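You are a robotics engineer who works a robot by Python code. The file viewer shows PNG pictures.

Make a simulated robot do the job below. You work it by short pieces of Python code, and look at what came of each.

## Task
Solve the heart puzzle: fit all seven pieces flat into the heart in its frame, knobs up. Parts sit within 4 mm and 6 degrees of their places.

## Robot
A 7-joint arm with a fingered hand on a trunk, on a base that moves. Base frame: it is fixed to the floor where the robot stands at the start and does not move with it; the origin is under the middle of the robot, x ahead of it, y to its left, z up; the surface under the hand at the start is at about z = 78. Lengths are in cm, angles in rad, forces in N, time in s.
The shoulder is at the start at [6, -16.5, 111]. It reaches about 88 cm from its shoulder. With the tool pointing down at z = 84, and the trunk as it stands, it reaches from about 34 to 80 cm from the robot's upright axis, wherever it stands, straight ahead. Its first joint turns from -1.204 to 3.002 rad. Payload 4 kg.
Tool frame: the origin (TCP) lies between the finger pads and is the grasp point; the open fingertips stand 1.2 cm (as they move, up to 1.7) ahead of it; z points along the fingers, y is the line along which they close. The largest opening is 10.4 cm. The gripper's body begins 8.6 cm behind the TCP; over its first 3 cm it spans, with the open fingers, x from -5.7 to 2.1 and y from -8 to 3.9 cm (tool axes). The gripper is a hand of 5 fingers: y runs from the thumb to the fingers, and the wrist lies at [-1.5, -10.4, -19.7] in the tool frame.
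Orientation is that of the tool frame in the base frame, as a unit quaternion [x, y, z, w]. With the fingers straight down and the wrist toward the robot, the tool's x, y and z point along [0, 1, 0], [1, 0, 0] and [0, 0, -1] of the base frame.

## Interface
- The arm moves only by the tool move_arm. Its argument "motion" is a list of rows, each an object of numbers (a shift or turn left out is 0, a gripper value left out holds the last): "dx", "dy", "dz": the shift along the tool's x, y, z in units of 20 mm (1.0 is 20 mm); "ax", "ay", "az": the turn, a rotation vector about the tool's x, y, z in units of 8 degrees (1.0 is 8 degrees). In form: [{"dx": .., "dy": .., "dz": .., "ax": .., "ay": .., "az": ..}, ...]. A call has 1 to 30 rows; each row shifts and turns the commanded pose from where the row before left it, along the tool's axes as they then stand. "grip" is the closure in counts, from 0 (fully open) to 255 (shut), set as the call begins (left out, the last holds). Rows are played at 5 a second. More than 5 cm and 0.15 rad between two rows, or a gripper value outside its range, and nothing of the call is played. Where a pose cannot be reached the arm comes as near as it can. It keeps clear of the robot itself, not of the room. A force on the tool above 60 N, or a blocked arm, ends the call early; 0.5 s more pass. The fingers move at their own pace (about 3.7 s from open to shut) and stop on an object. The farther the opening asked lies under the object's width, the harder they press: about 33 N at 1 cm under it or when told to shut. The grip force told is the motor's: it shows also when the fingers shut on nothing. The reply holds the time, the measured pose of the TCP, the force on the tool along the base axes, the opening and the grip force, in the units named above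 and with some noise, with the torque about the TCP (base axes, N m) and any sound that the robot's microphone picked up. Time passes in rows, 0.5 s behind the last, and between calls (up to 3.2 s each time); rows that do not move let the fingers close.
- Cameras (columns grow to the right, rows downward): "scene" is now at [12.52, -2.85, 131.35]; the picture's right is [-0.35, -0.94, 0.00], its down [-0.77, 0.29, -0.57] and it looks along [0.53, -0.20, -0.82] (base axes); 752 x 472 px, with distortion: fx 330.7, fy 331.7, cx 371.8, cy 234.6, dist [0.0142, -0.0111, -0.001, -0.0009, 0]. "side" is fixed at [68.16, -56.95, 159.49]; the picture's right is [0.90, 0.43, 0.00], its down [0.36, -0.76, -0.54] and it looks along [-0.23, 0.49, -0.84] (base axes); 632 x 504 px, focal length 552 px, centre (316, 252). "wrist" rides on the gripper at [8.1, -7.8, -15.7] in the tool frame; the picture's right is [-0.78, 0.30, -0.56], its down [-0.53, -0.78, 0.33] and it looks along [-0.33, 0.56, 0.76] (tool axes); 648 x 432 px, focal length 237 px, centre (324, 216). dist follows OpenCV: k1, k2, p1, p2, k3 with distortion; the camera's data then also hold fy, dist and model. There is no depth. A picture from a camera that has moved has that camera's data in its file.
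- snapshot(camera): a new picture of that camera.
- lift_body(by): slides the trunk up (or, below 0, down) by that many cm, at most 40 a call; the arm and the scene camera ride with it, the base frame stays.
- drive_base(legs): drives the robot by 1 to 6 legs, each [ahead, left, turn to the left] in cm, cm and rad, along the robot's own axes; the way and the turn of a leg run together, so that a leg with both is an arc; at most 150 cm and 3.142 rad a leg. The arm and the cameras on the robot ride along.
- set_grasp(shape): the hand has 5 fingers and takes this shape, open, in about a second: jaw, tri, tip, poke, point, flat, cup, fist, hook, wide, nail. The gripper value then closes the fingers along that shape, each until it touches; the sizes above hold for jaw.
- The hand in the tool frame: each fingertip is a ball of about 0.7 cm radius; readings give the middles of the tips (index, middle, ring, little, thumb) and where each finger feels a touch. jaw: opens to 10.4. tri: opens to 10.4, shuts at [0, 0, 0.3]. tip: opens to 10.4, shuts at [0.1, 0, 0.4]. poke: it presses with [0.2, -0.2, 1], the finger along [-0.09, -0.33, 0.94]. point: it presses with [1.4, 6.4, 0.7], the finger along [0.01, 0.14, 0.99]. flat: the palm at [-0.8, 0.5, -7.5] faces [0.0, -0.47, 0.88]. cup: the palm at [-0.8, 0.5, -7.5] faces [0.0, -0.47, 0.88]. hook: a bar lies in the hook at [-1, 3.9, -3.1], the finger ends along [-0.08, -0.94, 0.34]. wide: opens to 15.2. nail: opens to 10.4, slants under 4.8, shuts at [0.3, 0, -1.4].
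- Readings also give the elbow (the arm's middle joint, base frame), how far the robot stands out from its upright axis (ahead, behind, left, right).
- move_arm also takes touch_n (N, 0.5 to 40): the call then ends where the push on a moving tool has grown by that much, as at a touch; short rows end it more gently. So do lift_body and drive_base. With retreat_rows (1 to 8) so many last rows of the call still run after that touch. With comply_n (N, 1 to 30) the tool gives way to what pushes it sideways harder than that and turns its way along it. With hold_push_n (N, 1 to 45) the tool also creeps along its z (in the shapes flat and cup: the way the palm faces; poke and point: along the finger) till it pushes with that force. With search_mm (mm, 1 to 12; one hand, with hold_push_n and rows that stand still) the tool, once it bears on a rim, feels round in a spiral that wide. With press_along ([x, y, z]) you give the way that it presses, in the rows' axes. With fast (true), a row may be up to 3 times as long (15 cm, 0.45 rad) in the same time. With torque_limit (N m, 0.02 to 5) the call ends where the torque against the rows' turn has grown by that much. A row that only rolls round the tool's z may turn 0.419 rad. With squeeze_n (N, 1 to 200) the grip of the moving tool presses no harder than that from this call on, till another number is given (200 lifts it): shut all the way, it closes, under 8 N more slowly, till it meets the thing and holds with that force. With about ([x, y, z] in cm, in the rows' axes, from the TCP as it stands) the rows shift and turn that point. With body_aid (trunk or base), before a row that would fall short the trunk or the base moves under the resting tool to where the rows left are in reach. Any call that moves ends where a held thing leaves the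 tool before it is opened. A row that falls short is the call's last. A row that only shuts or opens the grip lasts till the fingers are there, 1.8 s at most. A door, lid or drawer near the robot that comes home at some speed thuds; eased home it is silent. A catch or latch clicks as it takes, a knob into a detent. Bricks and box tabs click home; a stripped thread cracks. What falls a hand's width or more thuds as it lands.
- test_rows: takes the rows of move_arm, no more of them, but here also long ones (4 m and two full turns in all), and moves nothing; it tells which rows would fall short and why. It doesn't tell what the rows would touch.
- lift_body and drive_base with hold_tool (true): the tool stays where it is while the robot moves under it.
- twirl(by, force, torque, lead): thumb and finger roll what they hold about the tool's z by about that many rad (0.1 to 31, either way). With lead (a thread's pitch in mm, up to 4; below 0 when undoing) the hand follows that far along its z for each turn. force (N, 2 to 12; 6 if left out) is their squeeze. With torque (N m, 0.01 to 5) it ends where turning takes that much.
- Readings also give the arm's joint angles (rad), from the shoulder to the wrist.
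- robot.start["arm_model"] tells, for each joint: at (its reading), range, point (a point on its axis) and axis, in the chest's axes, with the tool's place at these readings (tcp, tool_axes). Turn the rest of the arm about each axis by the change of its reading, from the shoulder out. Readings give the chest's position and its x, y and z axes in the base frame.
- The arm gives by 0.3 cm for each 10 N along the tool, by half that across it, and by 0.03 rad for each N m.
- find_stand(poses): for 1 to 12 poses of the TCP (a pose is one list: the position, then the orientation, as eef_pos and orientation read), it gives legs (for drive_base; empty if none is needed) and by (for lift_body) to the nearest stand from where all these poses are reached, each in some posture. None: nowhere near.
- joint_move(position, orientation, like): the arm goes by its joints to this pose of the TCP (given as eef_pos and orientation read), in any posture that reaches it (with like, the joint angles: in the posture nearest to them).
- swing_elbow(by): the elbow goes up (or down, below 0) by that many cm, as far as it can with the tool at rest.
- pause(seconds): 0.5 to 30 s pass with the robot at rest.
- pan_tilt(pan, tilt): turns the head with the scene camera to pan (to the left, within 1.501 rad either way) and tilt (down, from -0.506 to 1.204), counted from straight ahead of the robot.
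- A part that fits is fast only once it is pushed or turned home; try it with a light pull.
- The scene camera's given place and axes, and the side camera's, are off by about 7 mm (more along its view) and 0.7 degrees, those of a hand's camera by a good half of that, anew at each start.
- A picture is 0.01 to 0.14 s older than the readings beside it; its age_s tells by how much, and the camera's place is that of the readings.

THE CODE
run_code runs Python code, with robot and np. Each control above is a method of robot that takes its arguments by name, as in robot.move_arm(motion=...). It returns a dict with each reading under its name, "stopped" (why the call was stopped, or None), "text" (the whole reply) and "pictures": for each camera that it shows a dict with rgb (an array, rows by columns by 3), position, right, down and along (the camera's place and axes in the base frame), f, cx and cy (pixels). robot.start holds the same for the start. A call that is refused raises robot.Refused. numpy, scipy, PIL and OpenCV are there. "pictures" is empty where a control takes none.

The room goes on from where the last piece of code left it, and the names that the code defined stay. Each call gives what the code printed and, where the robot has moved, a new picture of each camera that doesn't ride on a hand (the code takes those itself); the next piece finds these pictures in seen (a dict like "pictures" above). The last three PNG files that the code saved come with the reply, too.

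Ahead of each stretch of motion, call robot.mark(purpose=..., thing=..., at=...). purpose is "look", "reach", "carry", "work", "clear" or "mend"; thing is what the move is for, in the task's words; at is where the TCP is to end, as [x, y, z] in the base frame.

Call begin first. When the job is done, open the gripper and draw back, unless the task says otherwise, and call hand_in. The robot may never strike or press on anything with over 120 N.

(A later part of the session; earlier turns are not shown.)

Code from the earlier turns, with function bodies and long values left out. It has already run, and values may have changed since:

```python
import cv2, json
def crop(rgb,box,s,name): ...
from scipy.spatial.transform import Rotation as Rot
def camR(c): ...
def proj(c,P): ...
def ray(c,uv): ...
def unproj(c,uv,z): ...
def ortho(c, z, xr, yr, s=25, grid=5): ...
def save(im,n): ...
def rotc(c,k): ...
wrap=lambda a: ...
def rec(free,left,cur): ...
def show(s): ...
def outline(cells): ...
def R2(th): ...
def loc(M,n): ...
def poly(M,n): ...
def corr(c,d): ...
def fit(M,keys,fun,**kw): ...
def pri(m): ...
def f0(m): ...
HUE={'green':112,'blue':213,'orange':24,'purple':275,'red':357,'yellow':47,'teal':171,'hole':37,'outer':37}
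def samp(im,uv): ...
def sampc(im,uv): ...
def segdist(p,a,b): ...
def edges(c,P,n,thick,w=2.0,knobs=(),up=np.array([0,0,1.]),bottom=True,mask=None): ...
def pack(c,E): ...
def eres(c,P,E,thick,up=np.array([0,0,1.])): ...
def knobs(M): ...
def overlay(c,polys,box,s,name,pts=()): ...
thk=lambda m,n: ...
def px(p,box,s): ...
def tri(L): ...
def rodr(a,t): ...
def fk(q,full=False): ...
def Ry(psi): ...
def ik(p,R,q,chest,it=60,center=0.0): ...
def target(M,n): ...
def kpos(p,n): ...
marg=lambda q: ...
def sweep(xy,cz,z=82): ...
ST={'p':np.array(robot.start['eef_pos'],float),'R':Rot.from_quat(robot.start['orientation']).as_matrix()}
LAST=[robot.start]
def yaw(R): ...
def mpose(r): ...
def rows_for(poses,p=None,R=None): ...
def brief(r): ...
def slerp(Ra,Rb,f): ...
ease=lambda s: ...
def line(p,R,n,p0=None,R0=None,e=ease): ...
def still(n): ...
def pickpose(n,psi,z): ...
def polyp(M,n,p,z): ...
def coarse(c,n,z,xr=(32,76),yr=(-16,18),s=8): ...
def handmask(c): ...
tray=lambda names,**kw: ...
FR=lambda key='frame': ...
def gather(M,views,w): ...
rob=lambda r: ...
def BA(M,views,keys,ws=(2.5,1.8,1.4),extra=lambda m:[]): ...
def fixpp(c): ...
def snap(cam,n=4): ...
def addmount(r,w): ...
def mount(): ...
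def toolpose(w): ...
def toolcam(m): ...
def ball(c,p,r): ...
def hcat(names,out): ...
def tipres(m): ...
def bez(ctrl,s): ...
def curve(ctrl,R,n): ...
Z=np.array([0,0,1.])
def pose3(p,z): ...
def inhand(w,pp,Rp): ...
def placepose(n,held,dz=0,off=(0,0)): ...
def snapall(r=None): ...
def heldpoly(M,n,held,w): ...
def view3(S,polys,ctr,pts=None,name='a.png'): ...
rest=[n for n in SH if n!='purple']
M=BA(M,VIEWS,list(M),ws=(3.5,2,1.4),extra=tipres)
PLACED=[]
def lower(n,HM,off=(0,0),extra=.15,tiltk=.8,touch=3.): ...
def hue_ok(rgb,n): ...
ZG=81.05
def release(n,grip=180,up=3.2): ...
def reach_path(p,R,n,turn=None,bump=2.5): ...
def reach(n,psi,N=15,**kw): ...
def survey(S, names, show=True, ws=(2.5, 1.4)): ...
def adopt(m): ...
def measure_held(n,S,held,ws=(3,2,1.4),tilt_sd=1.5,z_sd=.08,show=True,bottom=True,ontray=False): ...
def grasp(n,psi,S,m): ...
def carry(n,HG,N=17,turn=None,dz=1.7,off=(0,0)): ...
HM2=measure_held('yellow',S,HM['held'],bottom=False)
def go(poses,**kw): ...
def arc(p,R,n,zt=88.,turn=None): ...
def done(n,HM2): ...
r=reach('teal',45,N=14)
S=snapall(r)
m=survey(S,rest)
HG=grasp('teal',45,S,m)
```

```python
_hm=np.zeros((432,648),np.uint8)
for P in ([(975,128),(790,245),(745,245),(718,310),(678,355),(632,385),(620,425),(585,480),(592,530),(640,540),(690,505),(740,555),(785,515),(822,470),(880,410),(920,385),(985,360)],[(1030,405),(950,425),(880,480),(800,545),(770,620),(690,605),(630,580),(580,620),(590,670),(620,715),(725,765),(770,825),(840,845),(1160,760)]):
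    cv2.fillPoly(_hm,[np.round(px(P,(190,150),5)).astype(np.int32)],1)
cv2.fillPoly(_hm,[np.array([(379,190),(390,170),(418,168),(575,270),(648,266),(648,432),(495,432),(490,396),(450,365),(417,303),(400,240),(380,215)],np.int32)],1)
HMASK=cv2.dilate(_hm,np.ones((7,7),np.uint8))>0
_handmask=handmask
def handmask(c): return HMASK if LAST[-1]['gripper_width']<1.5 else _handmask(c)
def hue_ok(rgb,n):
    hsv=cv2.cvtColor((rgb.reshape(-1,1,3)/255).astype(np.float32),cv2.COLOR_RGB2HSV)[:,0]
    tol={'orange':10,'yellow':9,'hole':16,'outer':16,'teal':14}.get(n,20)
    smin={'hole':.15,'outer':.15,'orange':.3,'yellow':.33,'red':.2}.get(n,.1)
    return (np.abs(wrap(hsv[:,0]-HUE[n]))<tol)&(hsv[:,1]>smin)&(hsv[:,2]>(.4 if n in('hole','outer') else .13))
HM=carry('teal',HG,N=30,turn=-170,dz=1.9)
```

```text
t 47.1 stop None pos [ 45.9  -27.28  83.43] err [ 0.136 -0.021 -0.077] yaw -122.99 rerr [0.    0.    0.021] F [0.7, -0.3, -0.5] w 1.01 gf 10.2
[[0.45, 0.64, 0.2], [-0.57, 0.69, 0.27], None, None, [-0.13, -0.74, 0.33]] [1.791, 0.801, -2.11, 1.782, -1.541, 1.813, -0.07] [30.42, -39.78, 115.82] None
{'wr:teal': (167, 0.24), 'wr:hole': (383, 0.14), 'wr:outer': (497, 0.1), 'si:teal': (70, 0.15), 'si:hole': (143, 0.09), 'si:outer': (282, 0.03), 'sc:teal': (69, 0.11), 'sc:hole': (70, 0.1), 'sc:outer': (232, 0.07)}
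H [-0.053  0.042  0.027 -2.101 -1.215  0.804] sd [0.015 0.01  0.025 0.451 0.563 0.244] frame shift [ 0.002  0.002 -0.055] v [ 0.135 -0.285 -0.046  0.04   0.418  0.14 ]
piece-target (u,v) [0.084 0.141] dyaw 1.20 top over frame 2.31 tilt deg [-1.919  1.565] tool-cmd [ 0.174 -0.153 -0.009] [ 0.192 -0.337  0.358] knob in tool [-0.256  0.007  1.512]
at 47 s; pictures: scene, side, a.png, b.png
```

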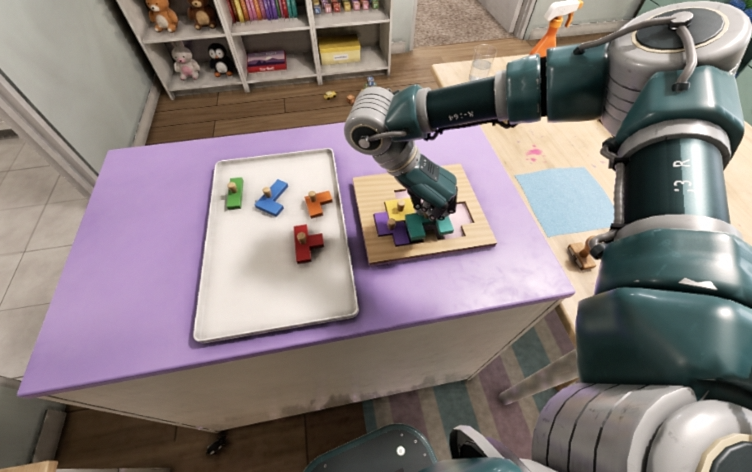

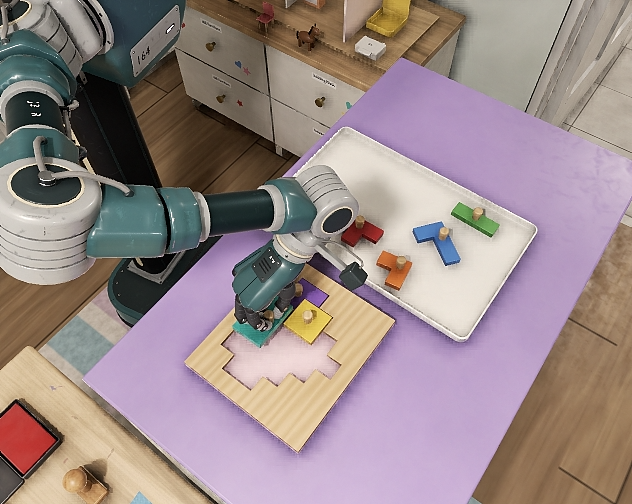

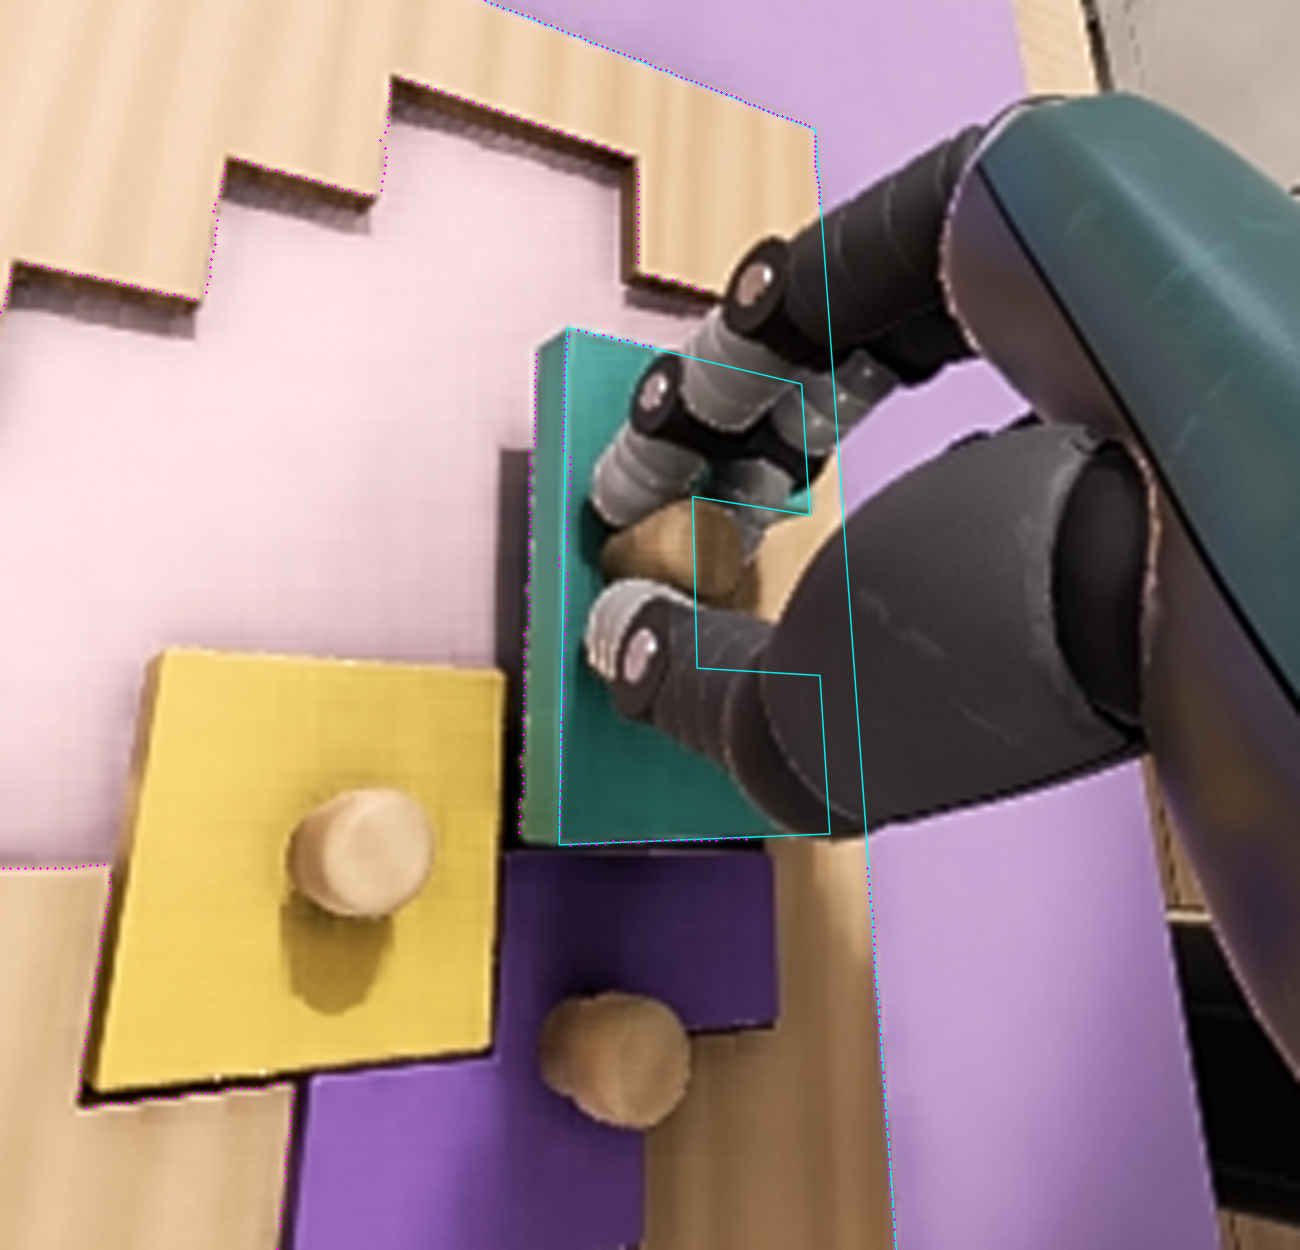

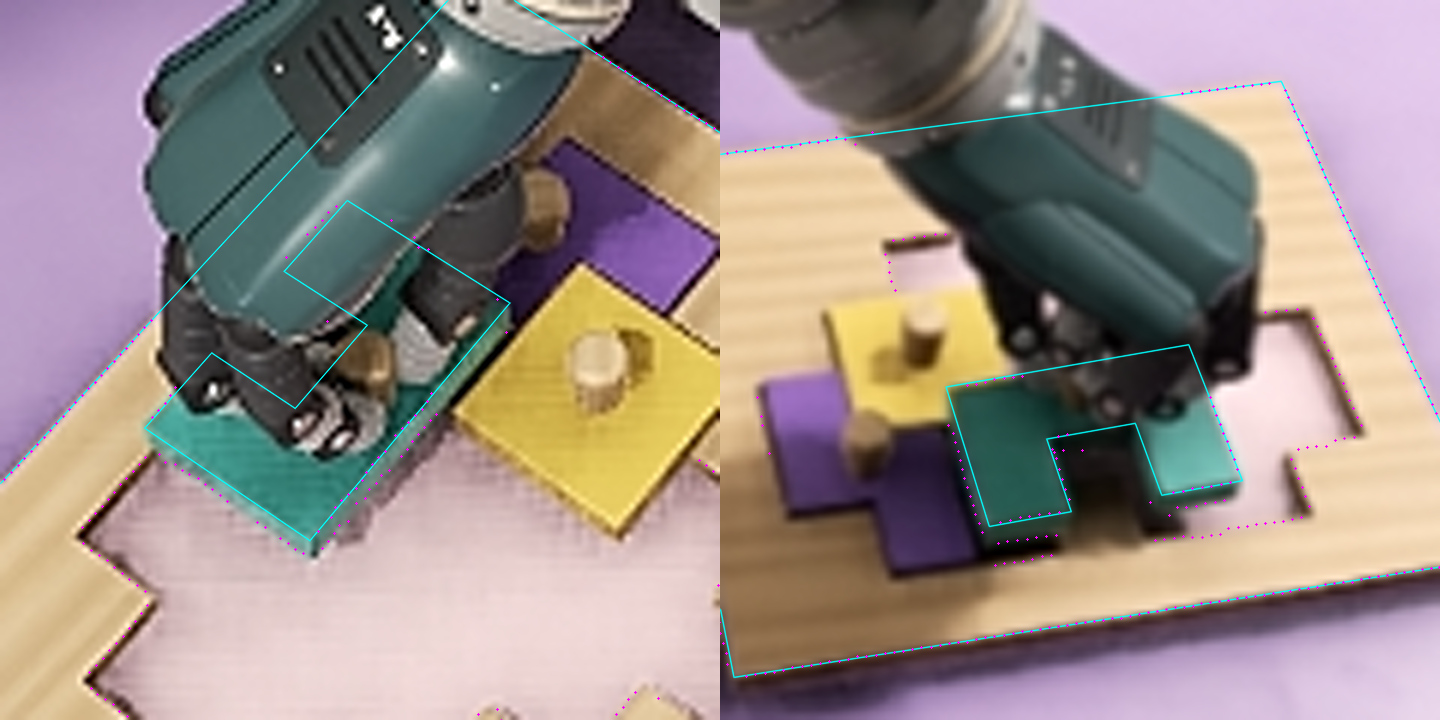

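```python
r=lower('teal',HM,off=(0.01,0),extra=.08); S=snapall(r); HM2=measure_held('teal',S,HM['held'],bottom=False)
```

```text
t 49.5 stop None pos [ 45.62 -27.17  81.52] err [-0.061  0.024  0.012] yaw -124.19 rerr [-0.012 -0.103  0.045] F [-0.5, -0.3, 0.9] w 1.01 gf 9.8
mean F [-0.08, -0.03, 1.17] [0.0, -0.01, 0.03] [[0.55, 0.6, 0.26], [-0.63, 0.68, 0.29], None, None, [-0.09, -0.72, 0.2]] None
{'wr:teal': (94, 0.26), 'wr:hole': (434, 0.15), 'wr:outer': (537, 0.1), 'si:teal': (28, 0.3), 'si:hole': (141, 0.07), 'si:outer': (268, 0.05), 'sc:teal': (50, 0.25), 'sc:hole': (49, 0.03), 'sc:outer': (235, 0.07)}
H [ 0.162  0.056  0.079 -1.059  1.389 -0.72 ] sd [0.022 0.015 0.032 0.633 0.836 0.345] frame shift [ 0.006  0.    -0.057] v [ 0.09  -0.271  0.038 -0.018  0.385  0.123]
piece-target (u,v) [-0.059  0.049] dyaw -0.76 top over frame 0.47 tilt deg [0.961 1.44 ] tool-cmd [ 0.071 -0.155  0.067] [ 0.13  -0.412  0.285] knob in tool [-0.155 -0.131  1.431]
at 50 s; pictures: scene, side, a.png, b.png
```

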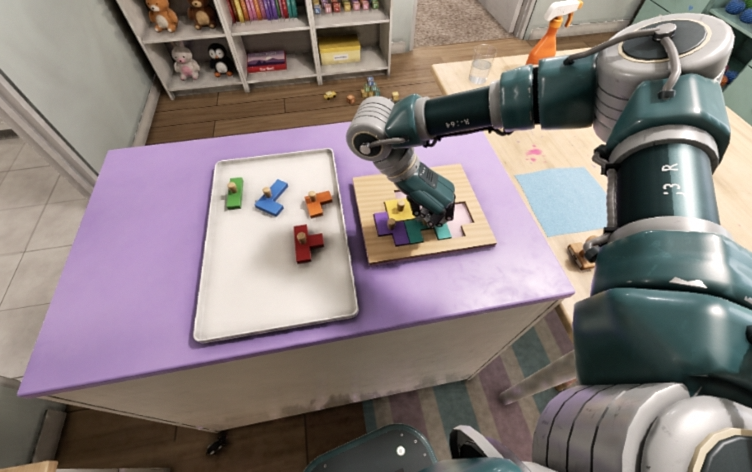

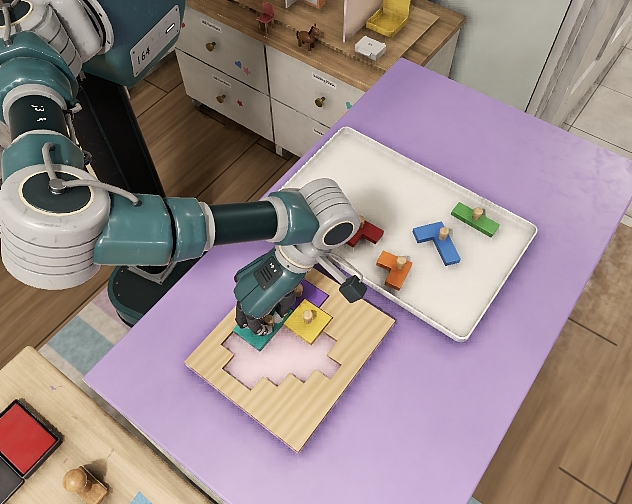

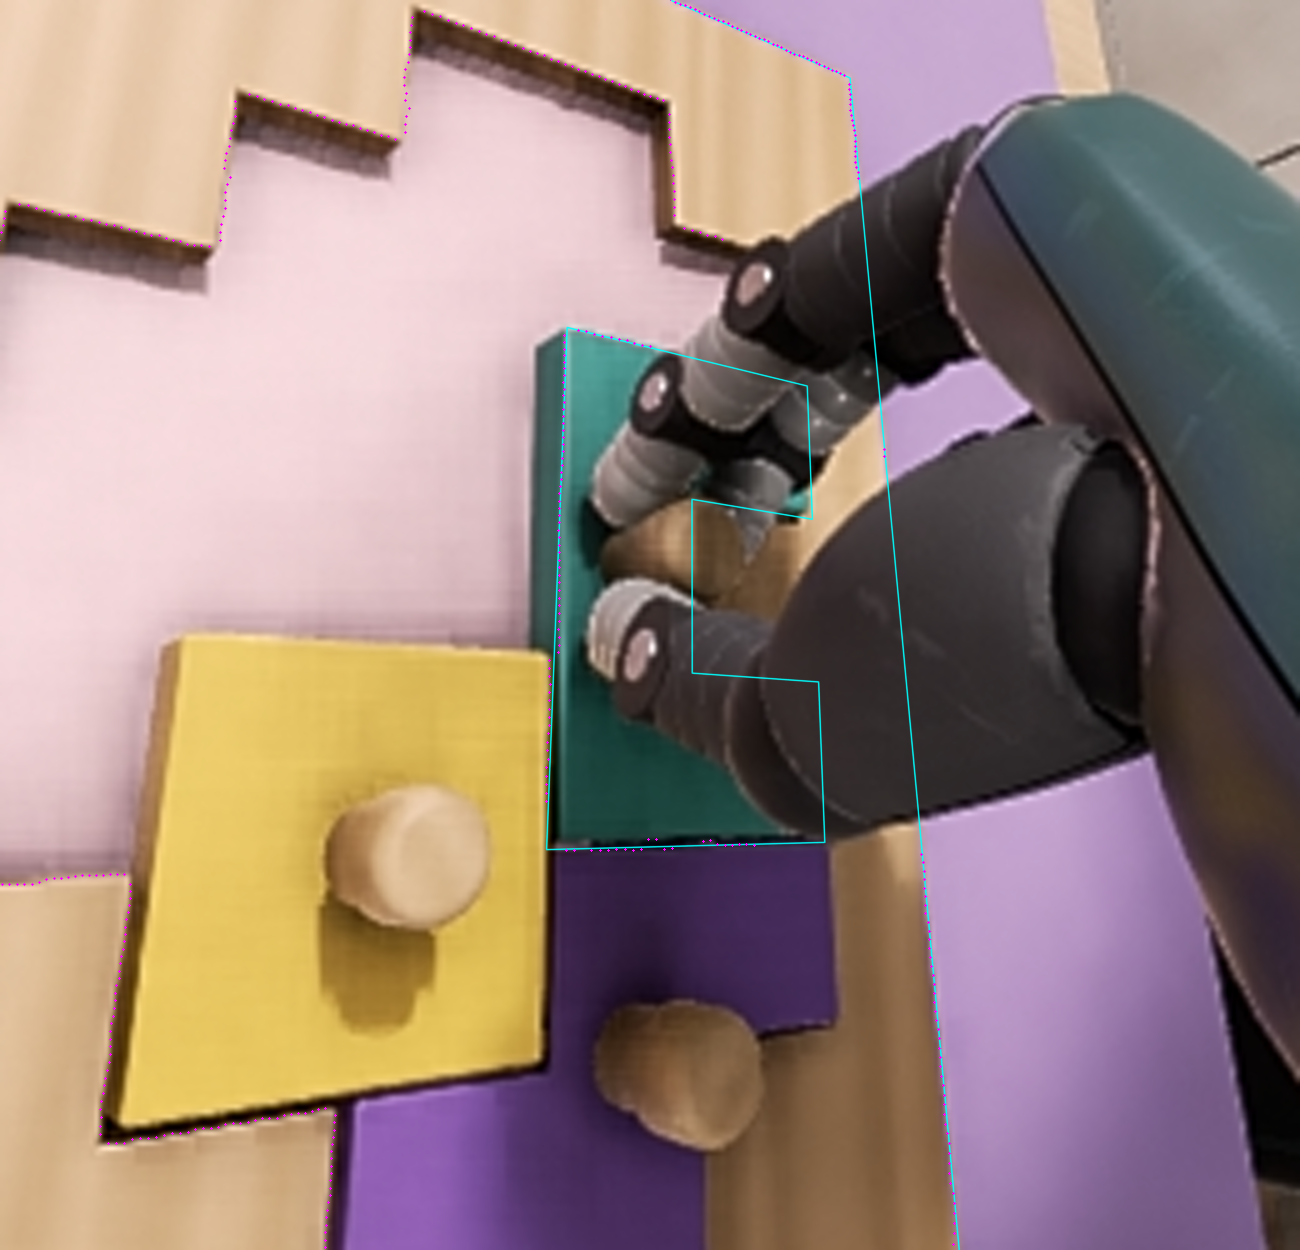

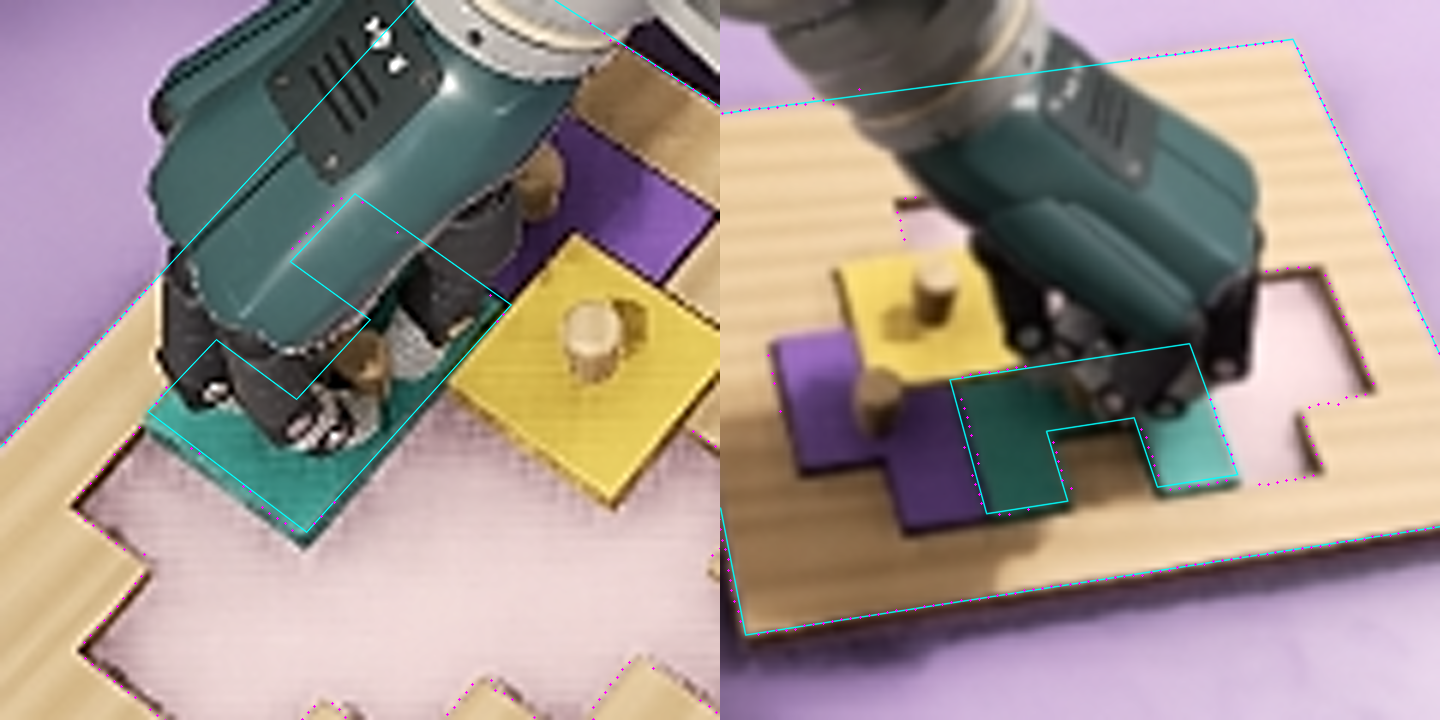

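```python
def done(n,off=(0,0)):
    PLACED.append(n); rest.remove(n); t=target(M,n); t[:2]+=R2(M['frame'][2])@np.array(off); M['P'+n]=t
KT=np.array([-.22,-.1,0])
release('teal'); done('teal')
r=reach('red',-105,N=12); S=snapall(r); m=survey(S,rest,ws=(2,1.2))
```

```text
t 52.5 stop None pos [ 45.63 -27.16  84.73] err [-0.051  0.034  0.022] yaw -124.19 rerr [-0.012 -0.103  0.045] F [0.6, 0.1, 0.2] w 3.17 gf 0.0
t 55.2 stop None pos [50.48 -3.79 84.53] err [-0.248 -0.112 -0.12 ] yaw -105.06 rerr [-0.099  0.129 -0.061] F [-0.2, 0.1, -0.1] w 3.17 gf 0.1
[1.749, 0.162, -2.025, 1.468, -1.395, 1.82, -0.086] [39.08, -20.21, 116.35]
green moved [ 0.003 -0.005  0.009] {'wr': (29, 0.15), 'si': (86, 0.07), 'sc': (19, 0.12)}
blue moved [0.001 0.058 0.244] {'wr': (238, 0.18), 'si': (108, 0.13)}
orange moved [0.01  0.007 0.084] {'wr': (138, 0.18), 'si': (78, 0.09), 'sc': (24, 0.14)}
red moved [0.013 0.005 0.097] {'wr': (186, 0.13), 'si': (74, 0.08), 'sc': (65, 0.12)}
frame moved [-0.014 -0.01   0.028] {'wr': (323, 0.09), 'si': (358, 0.06), 'sc': (182, 0.08)}
Ppurple off (u,v) [0.023 0.072] -0.57 {'wr': (81, 0.05), 'si': (71, 0.27), 'sc': (27, 0.15)}
Pyellow off (u,v) [0.083 0.035] 0.02 {'wr': (67, 0.16), 'si': (80, 0.05), 'sc': (43, 0.08)}
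Pteal off (u,v) [ 0.026 -0.023] -0.53 {'wr': (72, 0.25), 'si': (103, 0.07), 'sc': (69, 0.14)}
zq-zf [0.406] {'wrist': array([-0.005, -0.16 ,  0.058,  0.14 ,  0.246,  0.192]), 'side': array([ 0.   , -0.001, -0.001, -0.002, -0.   ,  0.   ]), 'scene': array([ 0.002, -0.007, -0.004,  0.011, -0.004, -0.028])}
at 55 s; pictures: scene, side, a.png, b.png
```

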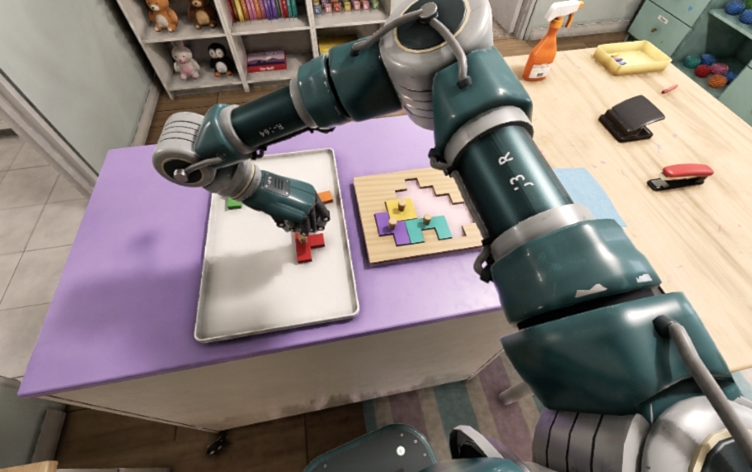

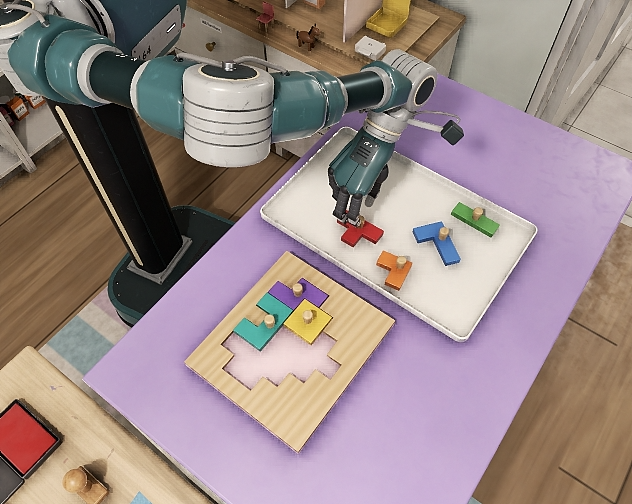

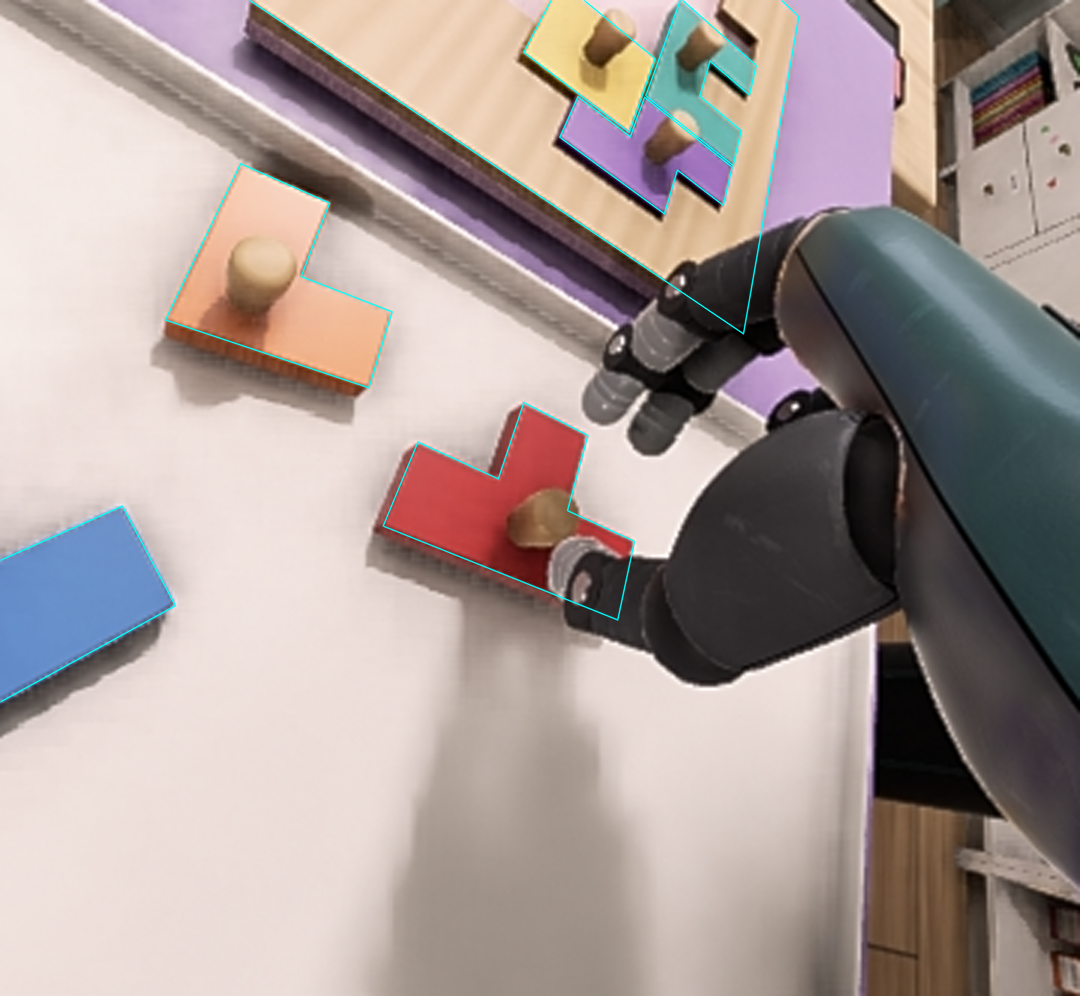

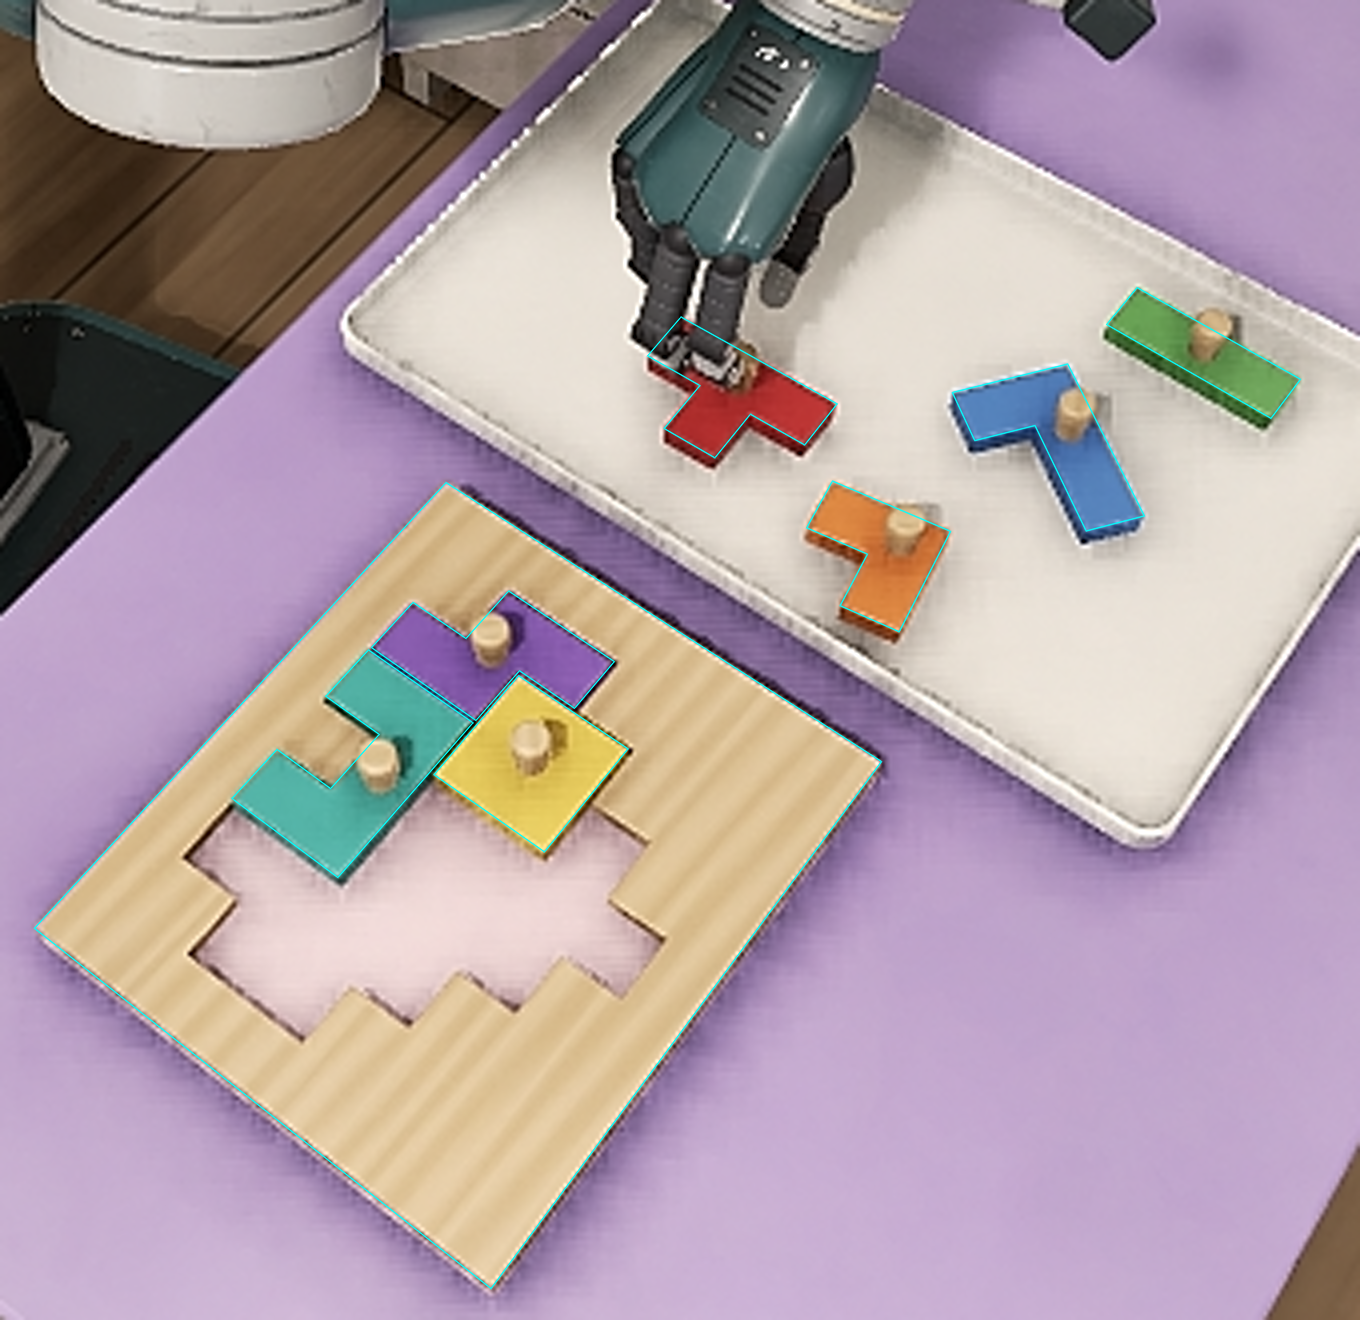

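```python
adopt(m); HG=grasp('red',-105,S,m)
```

```text
tool-cmd by vision [-0.006 -0.187 -0.072]
t 56.6 stop None pos [50.66 -3.54 81.06] err [-0.087 -0.055 -0.062] yaw -105.06 rerr [-0.099  0.129 -0.061] F [0.1, 0.0, -0.3] w 3.17 gf 0.1
t 58.9 stop None pos [50.67 -3.54 81.07] err [-0.077 -0.055 -0.052] yaw -105.06 rerr [ 0.    -0.    -0.061] F [0.4, -0.1, 0.7] w 0.99 gf 7.5
[[0.77, 0.6, 0.44], [-0.89, 1.18, 0.29], [-2.43, -0.78, -6.0], [-3.64, -0.79, -6.52], [-0.06, -1.37, 0.34]] [[0.47, 0.38, 0.34], [-0.6, 0.55, 0.27], None, None, [-0.13, -0.74, 0.24]] [-0.01, 0.01, 0.09]
{'wr:red': (119, 0.13), 'wr:hole': (125, 0.07), 'wr:outer': (313, 0.1), 'si:red': (65, 0.14), 'si:hole': (141, 0.1), 'si:outer': (353, 0.03), 'sc:red': (51, 0.11), 'sc:hole': (49, 0.05), 'sc:outer': (167, 0.08)}
H [-0.155 -0.008  0.063  0.694 -0.671 -2.502] sd [0.013 0.014 0.027 0.593 0.461 0.279] frame shift [ 0.005  0.008 -0.005] v [-0.008 -0.265  0.112  0.121  0.359  0.111]
piece-target (u,v) [-24.479  -8.266] dyaw -91.11 top over frame -0.19 tilt deg [-0.865 -0.775] tool-cmd [ 0.029 -0.221 -0.124] [ 0.104 -0.176  0.136] knob in tool [-0.384 -0.051  1.517]
at 59 s; pictures: scene, side, a.png, b.png
```

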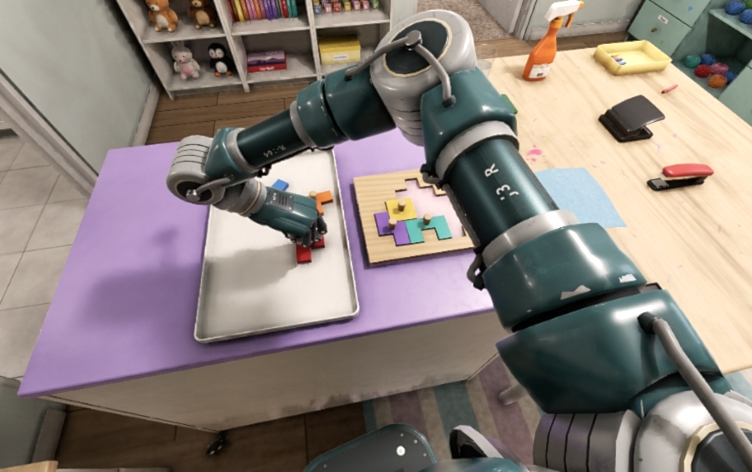

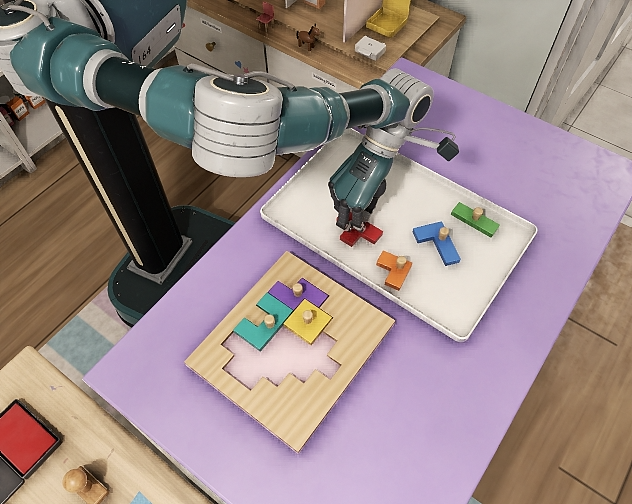

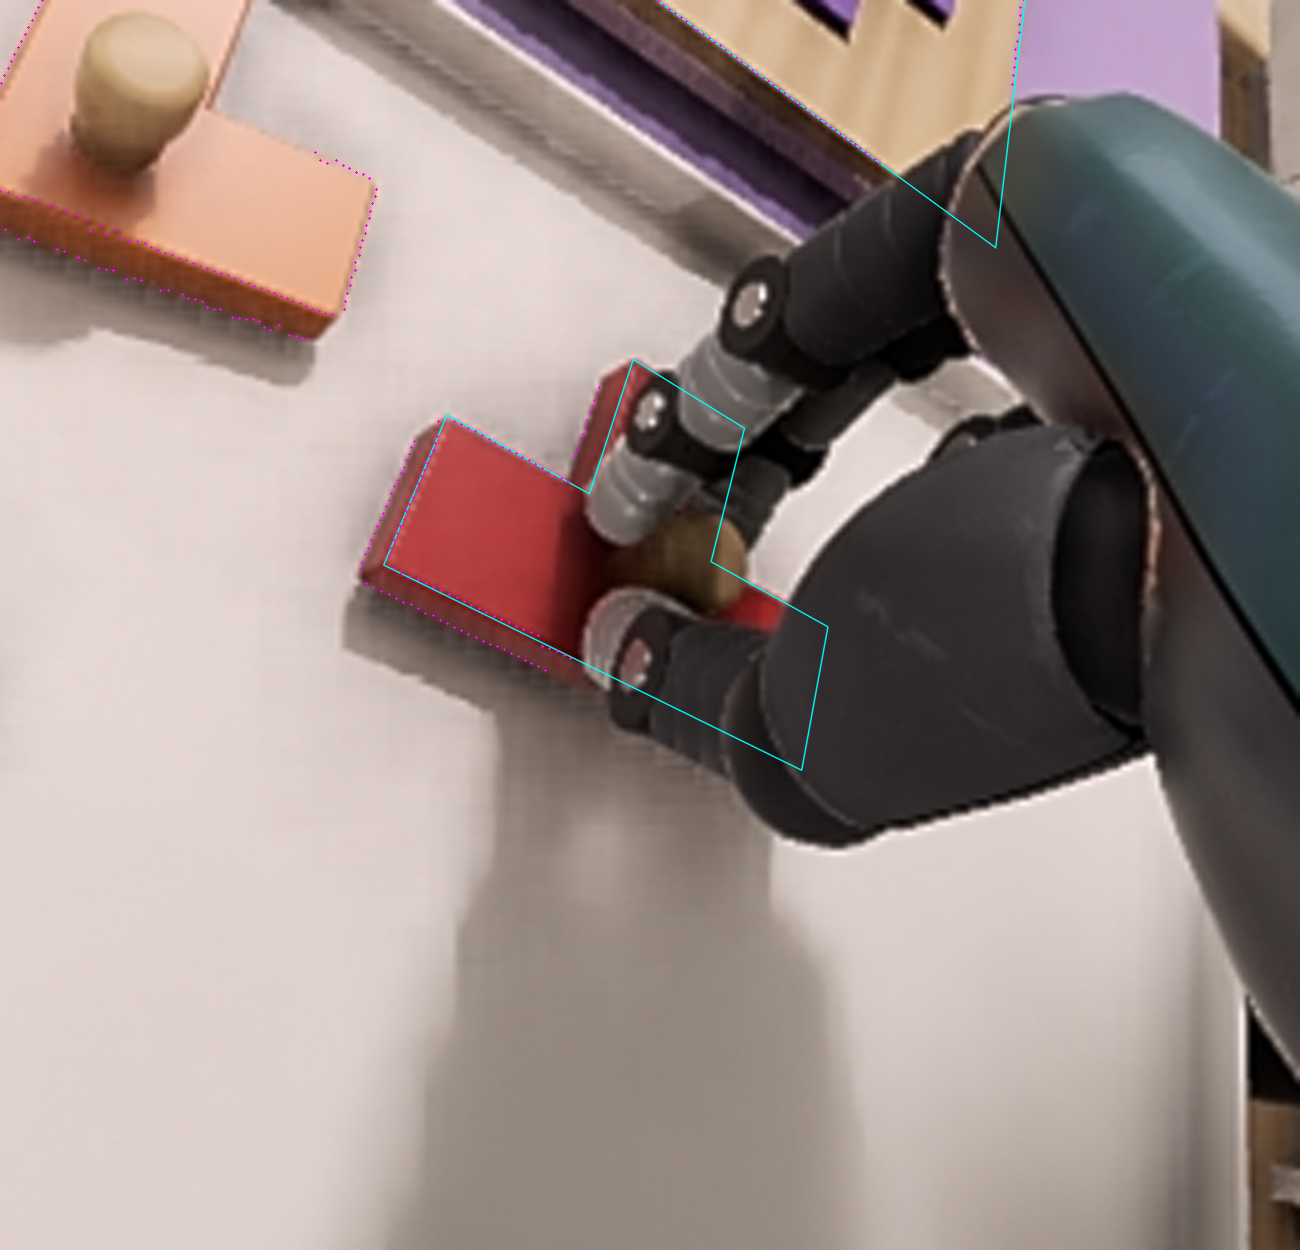

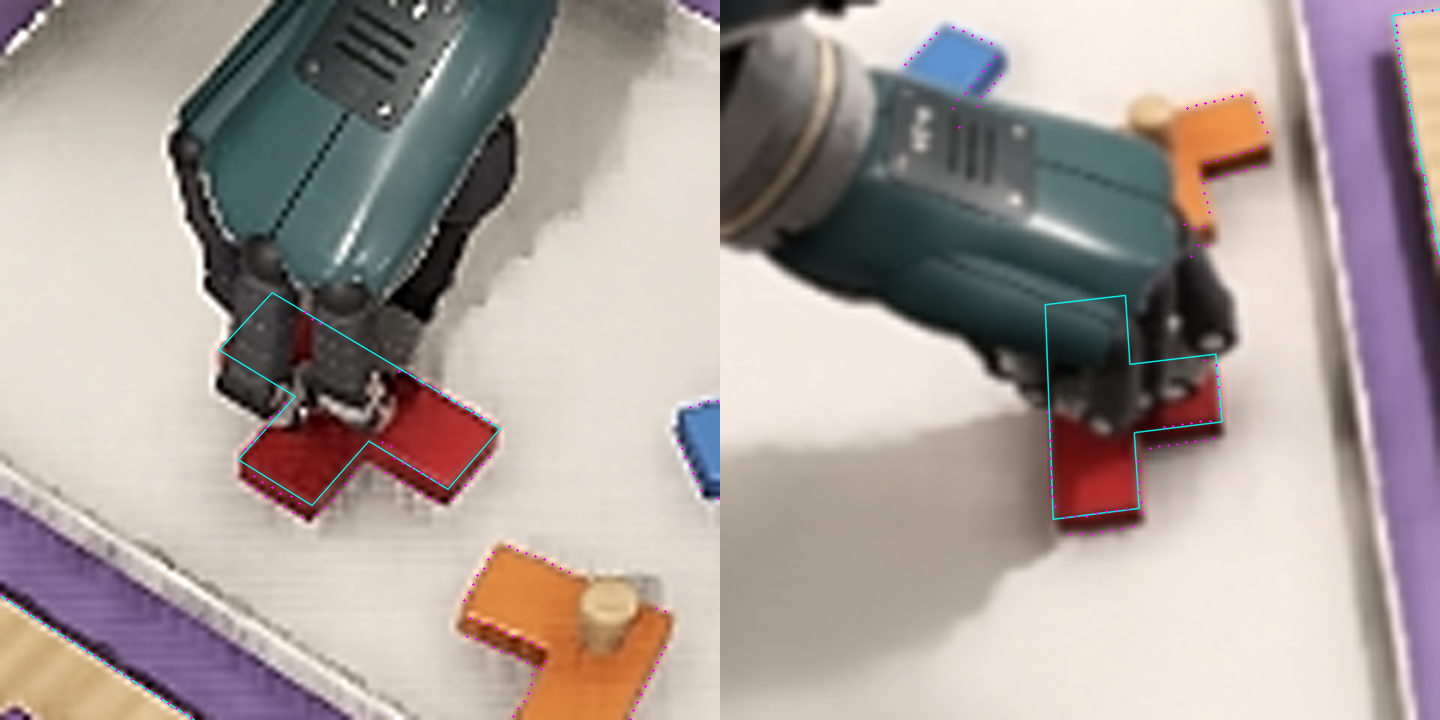

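```python
HM=carry('red',HG,N=21)
```

```text
t 63.5 stop None pos [ 54.2  -28.44  83.19] err [-0.11   0.102 -0.089] yaw -13.65 rerr [0.02  0.161 0.24 ] F [-0.1, 1.2, -0.6] w 0.94 gf 7.4
[[0.39, 0.25, 0.33], [-0.68, 0.64, 0.31], None, None, [-0.09, -0.79, 0.36]] [1.838, 1.159, -2.155, 1.97, -2.279, 0.969, -1.792] [20.85, -46.91, 114.24] None
{'wr:red': (121, 0.11), 'wr:hole': (281, 0.1), 'wr:outer': (428, 0.1), 'si:red': (34, 0.14), 'si:hole': (122, 0.1), 'si:outer': (311, 0.03), 'sc:red': (53, 0.11), 'sc:hole': (56, 0.05), 'sc:outer': (245, 0.1)}
H [-0.004 -0.014 -0.037 -0.009 -0.937 -0.389] sd [0.015 0.016 0.036 0.498 0.646 0.275] frame shift [ 0.027  0.001 -0.097] v [ 0.067 -0.26  -0.023  0.221  0.244  0.125]
piece-target (u,v) [-0.088 -0.084] dyaw -0.15 top over frame 1.99 tilt deg [ 0.242 -0.954] tool-cmd [-0.025  0.11  -0.063] [0.284 0.498 0.274] knob in tool [-0.401 -0.051  1.548]
at 64 s; pictures: scene, side, a.png, b.png
```

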